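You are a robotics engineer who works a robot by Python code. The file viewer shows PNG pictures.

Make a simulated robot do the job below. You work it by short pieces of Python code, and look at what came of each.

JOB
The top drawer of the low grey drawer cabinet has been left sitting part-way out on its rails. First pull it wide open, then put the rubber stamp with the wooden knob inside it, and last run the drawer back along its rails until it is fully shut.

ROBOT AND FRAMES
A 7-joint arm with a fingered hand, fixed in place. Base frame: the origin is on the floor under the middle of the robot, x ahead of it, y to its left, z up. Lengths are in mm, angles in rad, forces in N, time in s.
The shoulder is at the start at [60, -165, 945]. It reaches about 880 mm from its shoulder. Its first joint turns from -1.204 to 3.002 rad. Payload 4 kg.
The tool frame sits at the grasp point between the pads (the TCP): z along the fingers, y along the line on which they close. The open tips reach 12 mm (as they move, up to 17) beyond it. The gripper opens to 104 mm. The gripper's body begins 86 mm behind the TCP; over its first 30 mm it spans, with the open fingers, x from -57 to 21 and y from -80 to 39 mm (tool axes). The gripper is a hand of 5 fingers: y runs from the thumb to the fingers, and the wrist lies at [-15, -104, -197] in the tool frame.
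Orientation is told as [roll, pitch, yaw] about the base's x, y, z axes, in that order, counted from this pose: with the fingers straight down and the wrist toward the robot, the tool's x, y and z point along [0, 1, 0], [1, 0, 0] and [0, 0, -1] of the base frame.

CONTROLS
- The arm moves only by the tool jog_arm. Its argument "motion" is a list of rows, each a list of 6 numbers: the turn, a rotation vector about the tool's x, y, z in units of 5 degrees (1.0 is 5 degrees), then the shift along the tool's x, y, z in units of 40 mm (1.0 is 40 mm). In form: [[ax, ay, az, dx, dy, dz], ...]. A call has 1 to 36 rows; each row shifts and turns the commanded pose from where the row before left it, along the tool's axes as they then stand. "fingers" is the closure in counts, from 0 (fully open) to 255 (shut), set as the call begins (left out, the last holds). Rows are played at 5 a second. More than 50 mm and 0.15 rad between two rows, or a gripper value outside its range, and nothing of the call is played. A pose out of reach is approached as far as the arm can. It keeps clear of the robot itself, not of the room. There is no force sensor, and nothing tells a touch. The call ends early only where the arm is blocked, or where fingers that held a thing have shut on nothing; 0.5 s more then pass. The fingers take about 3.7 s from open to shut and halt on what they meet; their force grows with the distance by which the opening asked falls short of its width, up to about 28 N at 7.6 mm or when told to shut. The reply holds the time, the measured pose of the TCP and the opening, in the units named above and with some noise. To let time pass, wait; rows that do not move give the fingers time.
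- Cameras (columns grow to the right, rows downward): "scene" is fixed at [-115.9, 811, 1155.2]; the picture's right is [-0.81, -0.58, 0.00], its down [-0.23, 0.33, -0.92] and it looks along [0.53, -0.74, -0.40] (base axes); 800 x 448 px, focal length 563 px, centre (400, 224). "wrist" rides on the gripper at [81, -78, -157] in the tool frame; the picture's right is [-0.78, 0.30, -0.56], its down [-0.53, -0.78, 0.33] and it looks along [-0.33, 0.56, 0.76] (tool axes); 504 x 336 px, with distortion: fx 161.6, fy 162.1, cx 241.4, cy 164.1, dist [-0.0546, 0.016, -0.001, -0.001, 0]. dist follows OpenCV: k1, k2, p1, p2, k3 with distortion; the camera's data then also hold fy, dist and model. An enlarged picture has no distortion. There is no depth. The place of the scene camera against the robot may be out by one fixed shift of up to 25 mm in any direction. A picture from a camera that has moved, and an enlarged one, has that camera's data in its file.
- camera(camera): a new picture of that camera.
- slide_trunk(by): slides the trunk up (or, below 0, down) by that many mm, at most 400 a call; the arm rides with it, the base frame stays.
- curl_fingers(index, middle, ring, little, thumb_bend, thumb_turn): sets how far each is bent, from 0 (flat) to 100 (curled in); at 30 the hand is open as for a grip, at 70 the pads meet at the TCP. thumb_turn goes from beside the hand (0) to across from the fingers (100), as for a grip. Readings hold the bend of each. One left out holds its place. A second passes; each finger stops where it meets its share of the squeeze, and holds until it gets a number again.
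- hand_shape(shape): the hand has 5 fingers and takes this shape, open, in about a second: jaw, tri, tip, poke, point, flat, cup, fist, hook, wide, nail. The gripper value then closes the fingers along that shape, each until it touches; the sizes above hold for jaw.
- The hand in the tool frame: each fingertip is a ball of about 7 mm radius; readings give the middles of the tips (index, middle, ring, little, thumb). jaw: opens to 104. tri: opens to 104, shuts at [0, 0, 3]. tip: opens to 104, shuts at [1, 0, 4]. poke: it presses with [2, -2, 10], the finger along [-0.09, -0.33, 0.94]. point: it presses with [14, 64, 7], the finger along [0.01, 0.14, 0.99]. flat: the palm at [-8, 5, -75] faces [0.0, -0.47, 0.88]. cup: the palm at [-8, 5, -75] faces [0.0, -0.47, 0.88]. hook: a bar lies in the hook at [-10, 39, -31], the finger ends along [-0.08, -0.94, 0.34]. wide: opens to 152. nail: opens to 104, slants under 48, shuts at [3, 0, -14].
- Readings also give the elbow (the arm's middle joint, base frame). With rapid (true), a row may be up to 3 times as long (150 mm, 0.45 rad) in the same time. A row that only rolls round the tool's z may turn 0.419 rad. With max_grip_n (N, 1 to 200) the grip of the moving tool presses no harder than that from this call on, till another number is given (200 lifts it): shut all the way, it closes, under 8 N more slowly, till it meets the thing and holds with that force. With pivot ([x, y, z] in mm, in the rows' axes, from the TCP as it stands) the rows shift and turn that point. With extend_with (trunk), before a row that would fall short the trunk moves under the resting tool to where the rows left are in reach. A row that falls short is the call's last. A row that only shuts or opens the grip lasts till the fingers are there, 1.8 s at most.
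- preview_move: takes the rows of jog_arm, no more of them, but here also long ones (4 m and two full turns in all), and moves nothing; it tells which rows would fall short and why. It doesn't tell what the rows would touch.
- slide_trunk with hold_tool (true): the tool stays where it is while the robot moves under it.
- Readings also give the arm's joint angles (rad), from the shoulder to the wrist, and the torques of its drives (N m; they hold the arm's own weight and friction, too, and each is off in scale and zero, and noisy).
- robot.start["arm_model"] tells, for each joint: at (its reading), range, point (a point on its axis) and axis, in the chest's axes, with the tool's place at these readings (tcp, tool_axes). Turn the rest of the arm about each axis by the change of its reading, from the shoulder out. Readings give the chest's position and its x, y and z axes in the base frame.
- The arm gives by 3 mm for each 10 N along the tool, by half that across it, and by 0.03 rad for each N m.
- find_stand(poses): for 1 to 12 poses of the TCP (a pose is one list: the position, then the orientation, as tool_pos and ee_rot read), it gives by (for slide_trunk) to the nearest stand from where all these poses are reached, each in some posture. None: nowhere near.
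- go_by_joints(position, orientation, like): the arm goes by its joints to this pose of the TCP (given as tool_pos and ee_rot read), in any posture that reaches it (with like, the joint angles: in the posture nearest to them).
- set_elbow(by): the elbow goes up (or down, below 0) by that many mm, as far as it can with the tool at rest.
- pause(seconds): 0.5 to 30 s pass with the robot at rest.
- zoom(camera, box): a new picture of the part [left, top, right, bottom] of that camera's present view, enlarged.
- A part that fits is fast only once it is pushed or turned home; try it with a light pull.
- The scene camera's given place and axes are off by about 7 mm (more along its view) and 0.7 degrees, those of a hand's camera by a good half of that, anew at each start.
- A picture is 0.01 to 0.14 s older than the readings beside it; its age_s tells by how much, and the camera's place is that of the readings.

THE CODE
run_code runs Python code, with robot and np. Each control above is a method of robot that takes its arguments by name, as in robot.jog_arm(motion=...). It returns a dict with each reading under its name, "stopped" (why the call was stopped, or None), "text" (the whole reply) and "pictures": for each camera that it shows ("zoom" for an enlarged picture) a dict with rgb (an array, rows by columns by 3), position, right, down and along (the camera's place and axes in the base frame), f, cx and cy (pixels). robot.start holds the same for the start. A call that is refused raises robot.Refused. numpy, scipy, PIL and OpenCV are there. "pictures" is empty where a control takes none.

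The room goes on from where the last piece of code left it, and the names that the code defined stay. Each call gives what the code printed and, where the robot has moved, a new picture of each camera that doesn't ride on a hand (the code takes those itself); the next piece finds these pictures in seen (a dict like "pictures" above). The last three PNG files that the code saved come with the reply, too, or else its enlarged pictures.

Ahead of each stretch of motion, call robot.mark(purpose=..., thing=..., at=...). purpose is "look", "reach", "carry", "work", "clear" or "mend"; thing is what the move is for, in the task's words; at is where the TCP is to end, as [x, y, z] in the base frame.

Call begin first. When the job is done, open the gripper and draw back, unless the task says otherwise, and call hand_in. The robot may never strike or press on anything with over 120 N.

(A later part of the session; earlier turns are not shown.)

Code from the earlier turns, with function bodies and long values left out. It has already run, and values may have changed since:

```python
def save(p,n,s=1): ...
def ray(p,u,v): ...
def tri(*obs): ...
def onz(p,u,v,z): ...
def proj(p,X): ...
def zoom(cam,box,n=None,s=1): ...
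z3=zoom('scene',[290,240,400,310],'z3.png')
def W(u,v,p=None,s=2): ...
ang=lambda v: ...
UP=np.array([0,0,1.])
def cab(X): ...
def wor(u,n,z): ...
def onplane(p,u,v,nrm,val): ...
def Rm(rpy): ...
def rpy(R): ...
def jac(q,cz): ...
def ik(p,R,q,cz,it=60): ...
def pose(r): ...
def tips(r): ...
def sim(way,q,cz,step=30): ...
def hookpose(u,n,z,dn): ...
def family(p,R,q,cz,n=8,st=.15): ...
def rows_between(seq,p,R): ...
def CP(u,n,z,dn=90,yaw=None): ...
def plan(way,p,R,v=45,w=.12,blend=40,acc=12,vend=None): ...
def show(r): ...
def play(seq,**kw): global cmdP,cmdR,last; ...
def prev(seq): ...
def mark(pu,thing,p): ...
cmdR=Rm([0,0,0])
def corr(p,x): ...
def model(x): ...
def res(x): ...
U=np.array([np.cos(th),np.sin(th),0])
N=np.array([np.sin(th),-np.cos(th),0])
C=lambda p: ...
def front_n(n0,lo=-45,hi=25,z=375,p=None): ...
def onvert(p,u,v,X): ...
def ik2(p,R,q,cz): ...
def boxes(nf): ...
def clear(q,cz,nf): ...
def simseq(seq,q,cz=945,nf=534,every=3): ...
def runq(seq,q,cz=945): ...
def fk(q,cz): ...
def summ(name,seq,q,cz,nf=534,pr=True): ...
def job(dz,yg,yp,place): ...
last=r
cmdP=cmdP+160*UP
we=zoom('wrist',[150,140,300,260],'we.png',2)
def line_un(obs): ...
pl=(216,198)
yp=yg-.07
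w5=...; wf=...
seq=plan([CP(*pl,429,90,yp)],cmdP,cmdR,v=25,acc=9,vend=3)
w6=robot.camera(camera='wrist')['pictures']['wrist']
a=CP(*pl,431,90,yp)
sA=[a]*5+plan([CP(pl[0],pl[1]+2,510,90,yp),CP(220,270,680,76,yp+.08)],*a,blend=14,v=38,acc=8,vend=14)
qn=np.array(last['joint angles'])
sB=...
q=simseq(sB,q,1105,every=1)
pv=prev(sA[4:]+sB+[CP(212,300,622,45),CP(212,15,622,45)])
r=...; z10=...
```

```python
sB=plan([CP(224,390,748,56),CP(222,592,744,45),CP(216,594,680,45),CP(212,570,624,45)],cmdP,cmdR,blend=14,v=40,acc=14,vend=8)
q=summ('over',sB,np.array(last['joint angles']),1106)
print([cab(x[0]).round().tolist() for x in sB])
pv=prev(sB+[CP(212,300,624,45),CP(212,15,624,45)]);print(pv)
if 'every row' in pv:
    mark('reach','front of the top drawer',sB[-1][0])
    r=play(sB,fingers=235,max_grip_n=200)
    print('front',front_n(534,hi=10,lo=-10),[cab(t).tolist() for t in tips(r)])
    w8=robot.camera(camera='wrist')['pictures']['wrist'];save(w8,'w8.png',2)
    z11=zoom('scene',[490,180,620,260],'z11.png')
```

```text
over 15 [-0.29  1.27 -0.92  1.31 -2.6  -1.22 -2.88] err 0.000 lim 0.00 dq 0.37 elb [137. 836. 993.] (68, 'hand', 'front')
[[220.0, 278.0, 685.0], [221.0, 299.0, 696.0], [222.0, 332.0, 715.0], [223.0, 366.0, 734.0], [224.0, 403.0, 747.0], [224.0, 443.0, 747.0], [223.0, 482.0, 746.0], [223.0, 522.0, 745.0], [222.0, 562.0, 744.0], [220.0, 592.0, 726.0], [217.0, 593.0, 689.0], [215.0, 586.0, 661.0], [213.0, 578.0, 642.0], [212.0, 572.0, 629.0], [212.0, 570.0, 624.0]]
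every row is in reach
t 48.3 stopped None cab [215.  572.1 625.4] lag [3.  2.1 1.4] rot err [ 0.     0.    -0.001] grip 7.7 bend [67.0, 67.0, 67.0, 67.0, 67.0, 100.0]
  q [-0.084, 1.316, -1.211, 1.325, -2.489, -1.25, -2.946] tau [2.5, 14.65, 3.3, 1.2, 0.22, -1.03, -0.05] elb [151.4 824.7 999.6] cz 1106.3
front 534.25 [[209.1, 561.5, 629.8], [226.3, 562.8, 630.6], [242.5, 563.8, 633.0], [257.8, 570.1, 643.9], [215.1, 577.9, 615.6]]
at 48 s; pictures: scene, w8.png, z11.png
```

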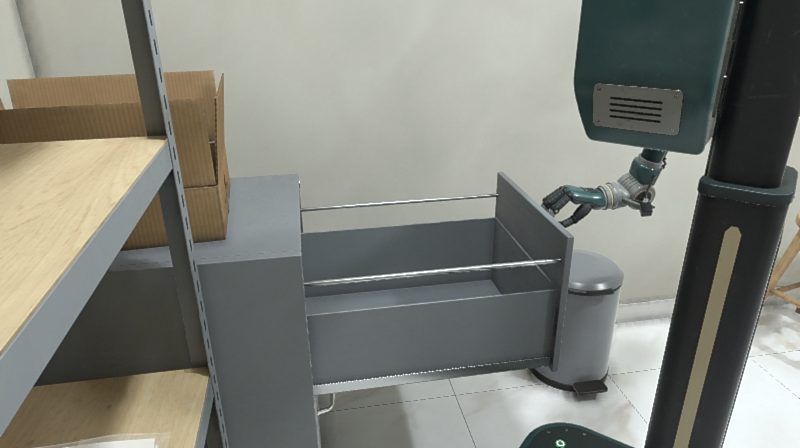

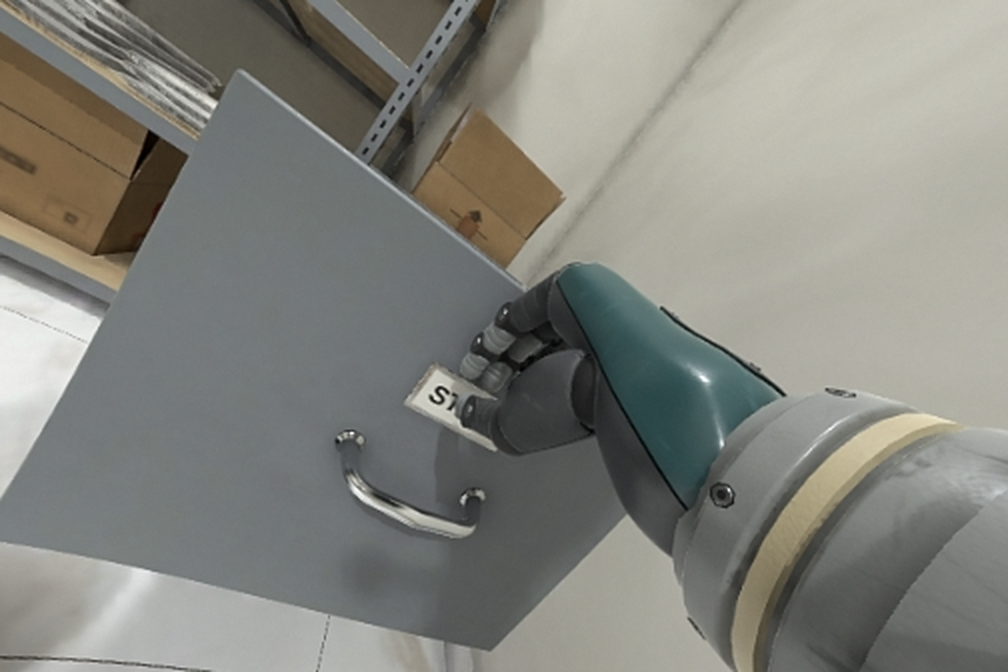

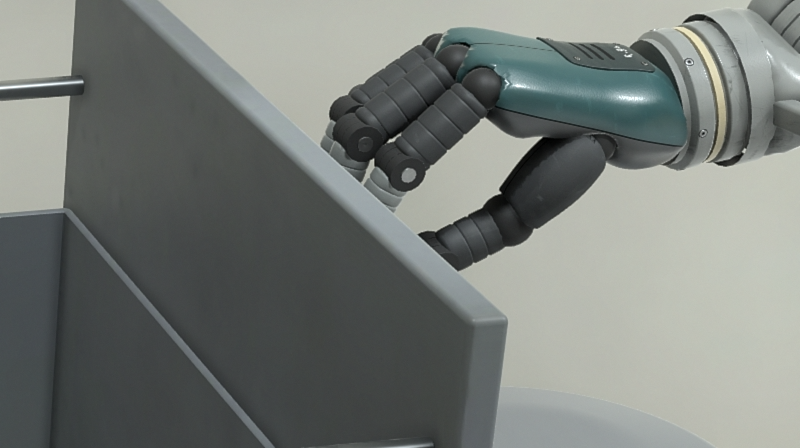

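```python
cmdP=cmdP+2.2*U+1.8*N+1*UP
seq=plan([CP(214,45,625,45)],cmdP,cmdR,v=26,acc=2.5,vend=3.5)
q=summ('push',seq,np.array(last['joint angles']),1106,nf=lambda p:cab(p)[1]-22)
pv=prev(seq+[CP(214,10,625,45)]);print(len(seq),pv)
if 'every row' in pv:
    mark('work','top drawer',wor(214,18,625))
    r=play(seq)
    z12=zoom('scene',[270,210,390,280],'z12.png')
    z13=zoom('scene',[270,350,390,420],'z13.png')
    print('front',front_n(24,lo=-20,hi=20))
    w9=robot.camera(camera='wrist')['pictures']['wrist'];save(w9,'w9.png',2)
```

```text
push 29 [ 0.72  0.37 -1.3   0.87 -2.69 -0.46 -2.7 ] err 0.000 lim 0.07 dq 0.06 elb [153. 516. 866.] (54, 'hand', 'front')
29 every row is in reach
t 54.5 stopped None cab [212.9  45.2 625. ] lag [-1.1  0.2  0. ] rot err [-0.003 -0.003 -0.001] grip 8.6 bend [67.0, 66.0, 67.0, 67.0, 67.0, 100.0]
  q [0.735, 0.382, -1.342, 0.892, -2.608, -0.452, -2.752] tau [16.9, -0.71, 5.52, 4.11, 0.13, -1.26, 0.03] elb [158.7 514.1 870.1] cz 1104.4
front 38.25
at 55 s; pictures: scene, z12.png, z13.png, w9.png
```

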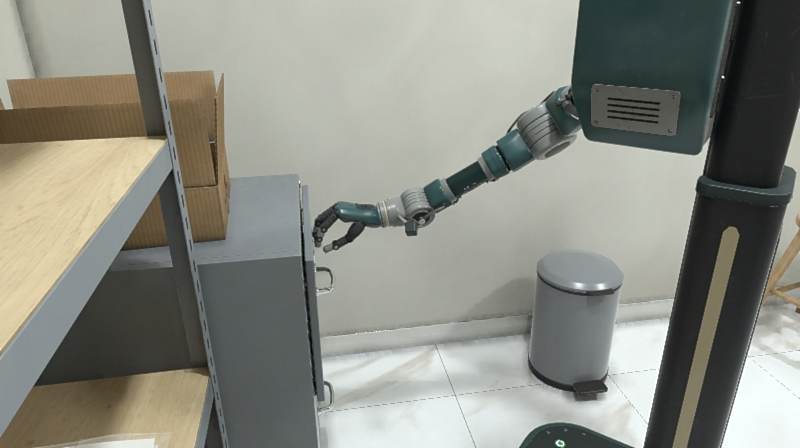

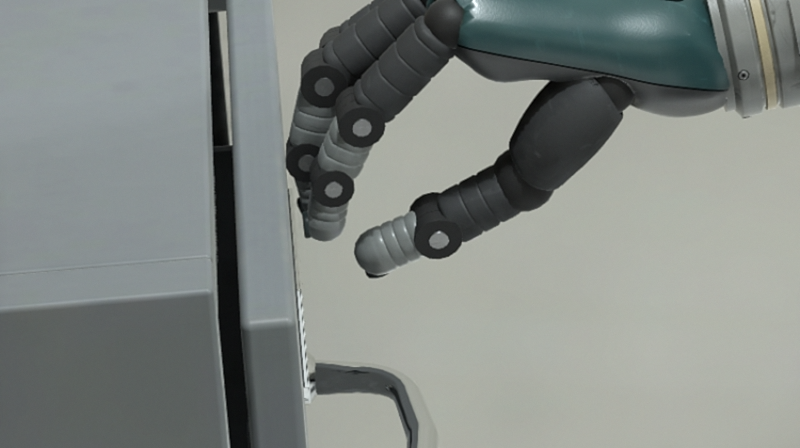

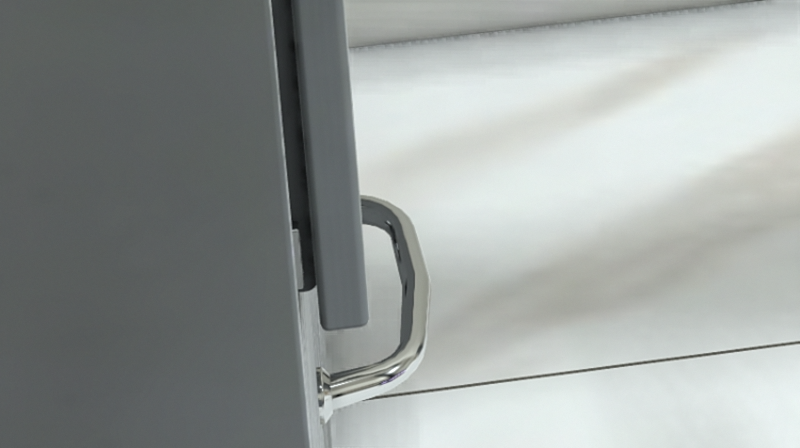

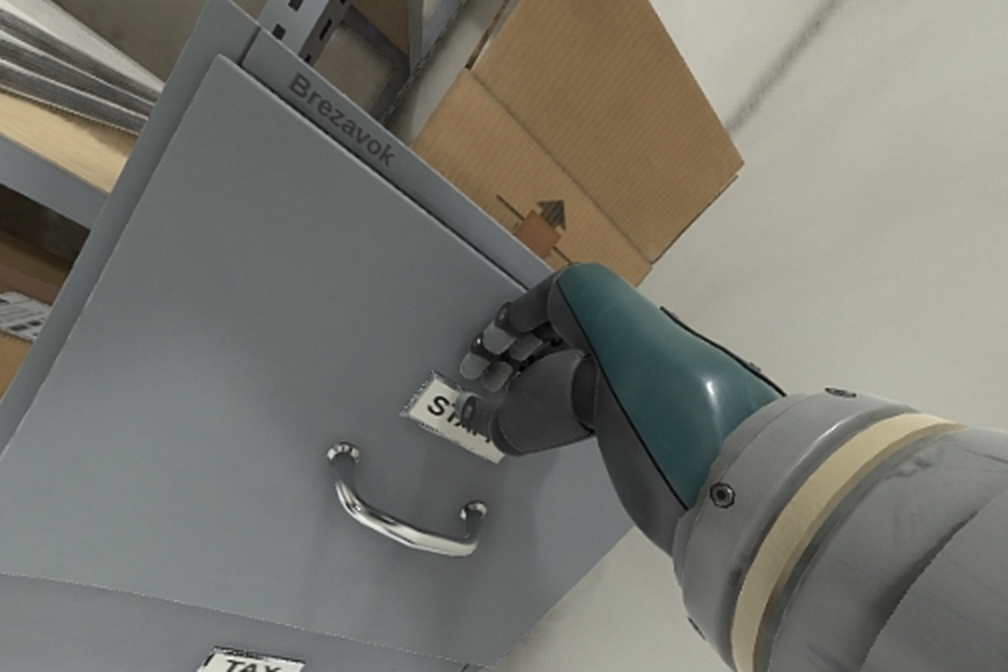

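```python
fa=cab(onplane(C(z13),369,322,U,24.8));fb=cab(onplane(C(z12),297,321,U,24.8));print(fa,fb)
tgt=45-(fa[1]+fb[1])/2-6
mark('work','top drawer',wor(214,tgt,625))
seq=plan([CP(214,tgt,625,45)],cmdP,cmdR,v=6,acc=4,vend=2.5)
r=play(seq)
print(r['fingertips'])
z12=zoom('scene',[270,210,390,280],'z12.png')
z13=zoom('scene',[270,350,390,420],'z13.png')
w9=robot.camera(camera='wrist')['pictures']['wrist'];save(w9,'w9.png',2)
```

```text
[ 24.8  22.9 358.5] [ 24.8  23.3 685.2]
t 56.4 stopped None cab [213.8  18.1 625.9] lag [-0.2  2.2  0.9] rot err [-0.007 -0.006 -0.001] grip 8.0 bend [67.0, 71.0, 67.0, 67.0, 67.0, 100.0]
  q [0.782, 0.288, -1.377, 0.75, -2.616, -0.489, -2.71] tau [17.93, -2.51, 5.76, 4.02, 0.38, -0.69, -0.08] elb [145.7 482.2 872.5] cz 1105.1
[[5.9, 10.6, 4.4], [-11.4, 5.5, 2.0], [-27.5, 11.2, 0.5], [-42.8, 14.4, -11.7], [-0.1, -11.0, 2.8]]
at 56 s; pictures: scene, z12.png, z13.png, w9.png
```

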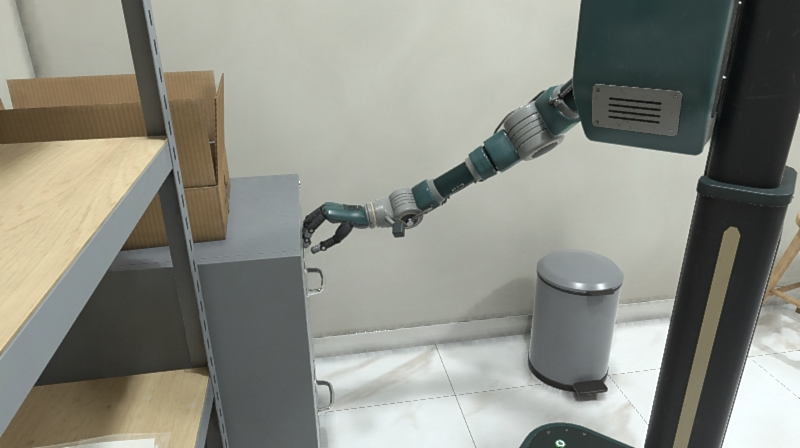

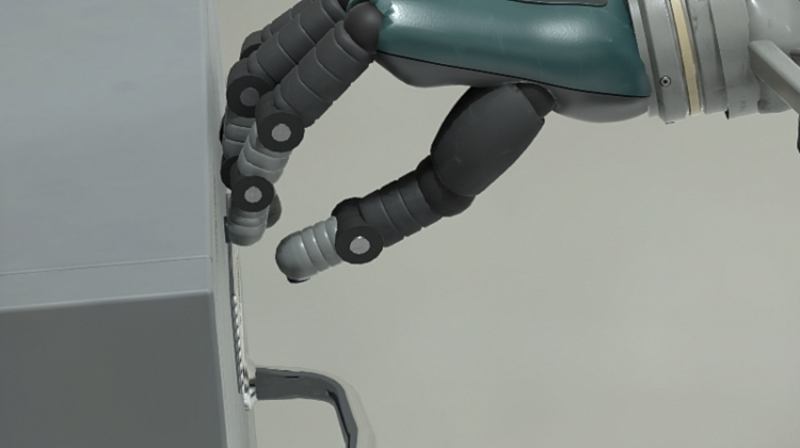

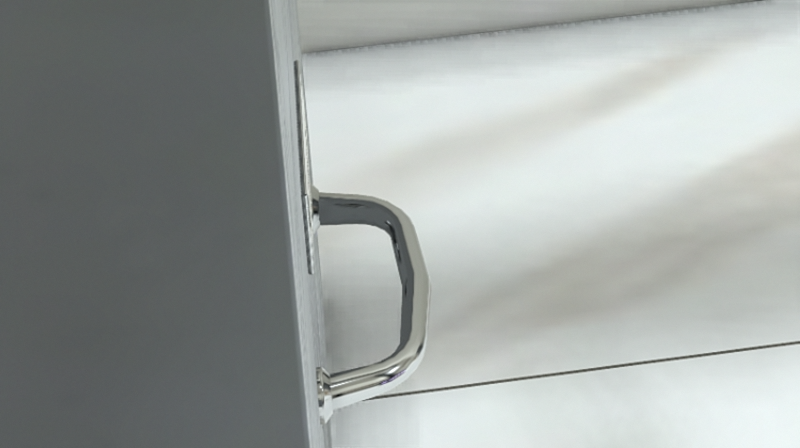

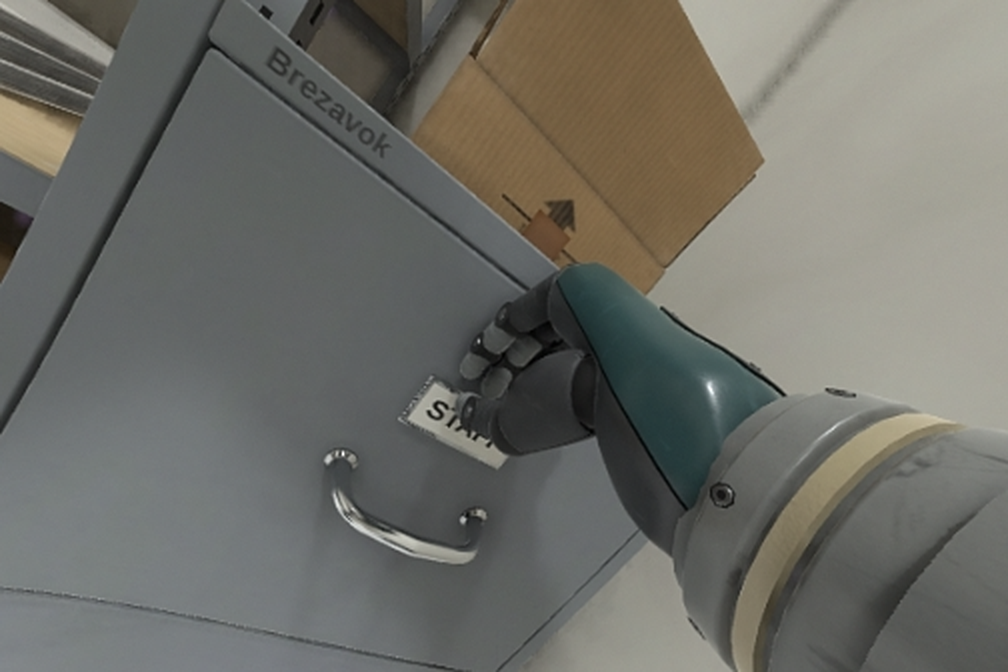

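```python
seq=plan([CP(214,200,690,45)],cmdP,cmdR,v=24,acc=10,vend=4)
print(len(seq),prev(seq))
mark('clear','top drawer',seq[-1][0])
r=play(seq,fingers=0)
z14=zoom('scene',[270,210,390,280],'z14.png')
z15=zoom('scene',[200,250,440,420],'z15.png')
w10=robot.camera(camera='wrist')['pictures']['wrist'];save(w10,'w10.png',2)
```

```text
12 every row is in reach
t 59.2 stopped None cab [213.7 198.2 689.1] lag [-0.3 -1.8 -0.9] rot err [ 0.001 -0.003  0.   ] grip 98.0 bend [30.0, 30.0, 30.0, 33.0, 34.0, 97.0]
  q [0.489, 0.885, -1.148, 1.567, -2.527, -0.319, -2.883] tau [10.41, 6.48, 6.56, 4.55, 0.05, -1.19, -0.02] elb [185.1 689.9 906.5] cz 1104.7
at 59 s; pictures: scene, z14.png, z15.png, w10.png
```

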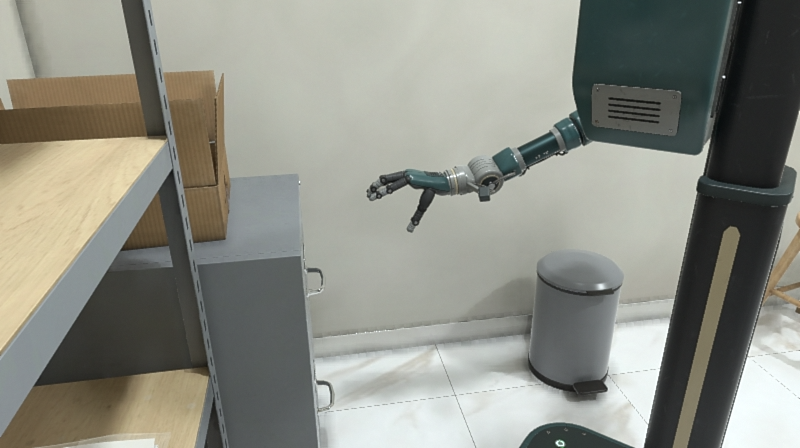

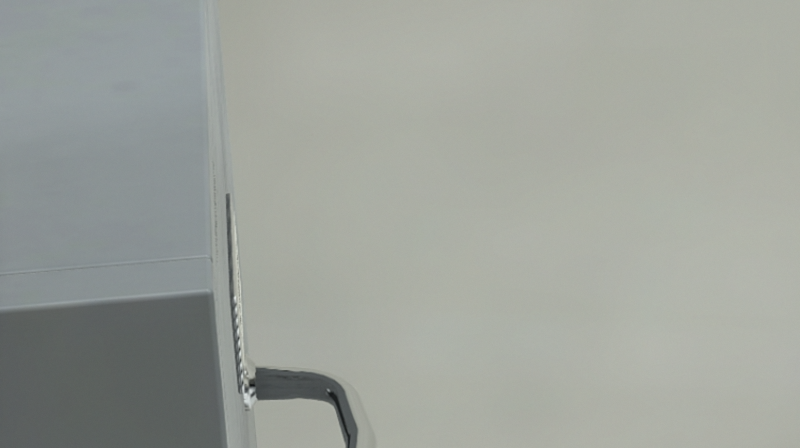

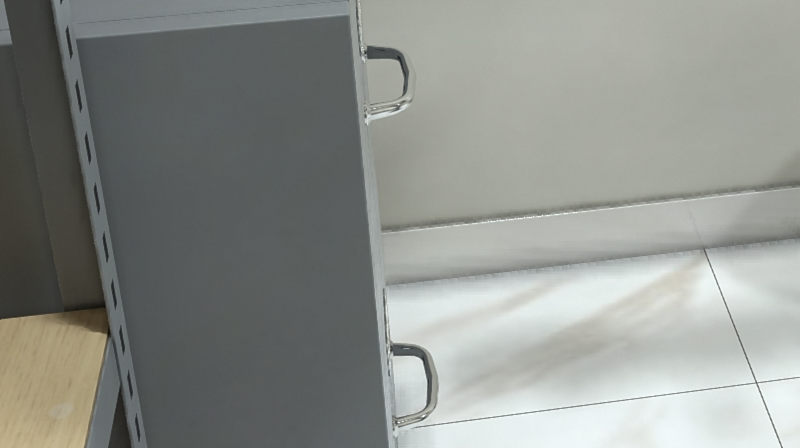

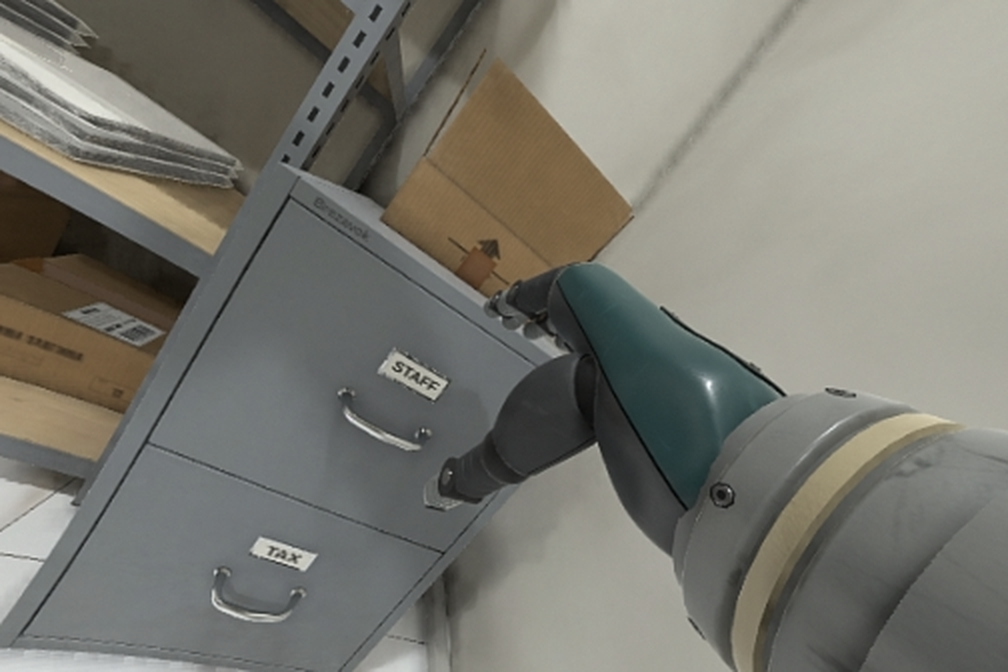

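Request:
hand_in()

```text
Handed in.
```

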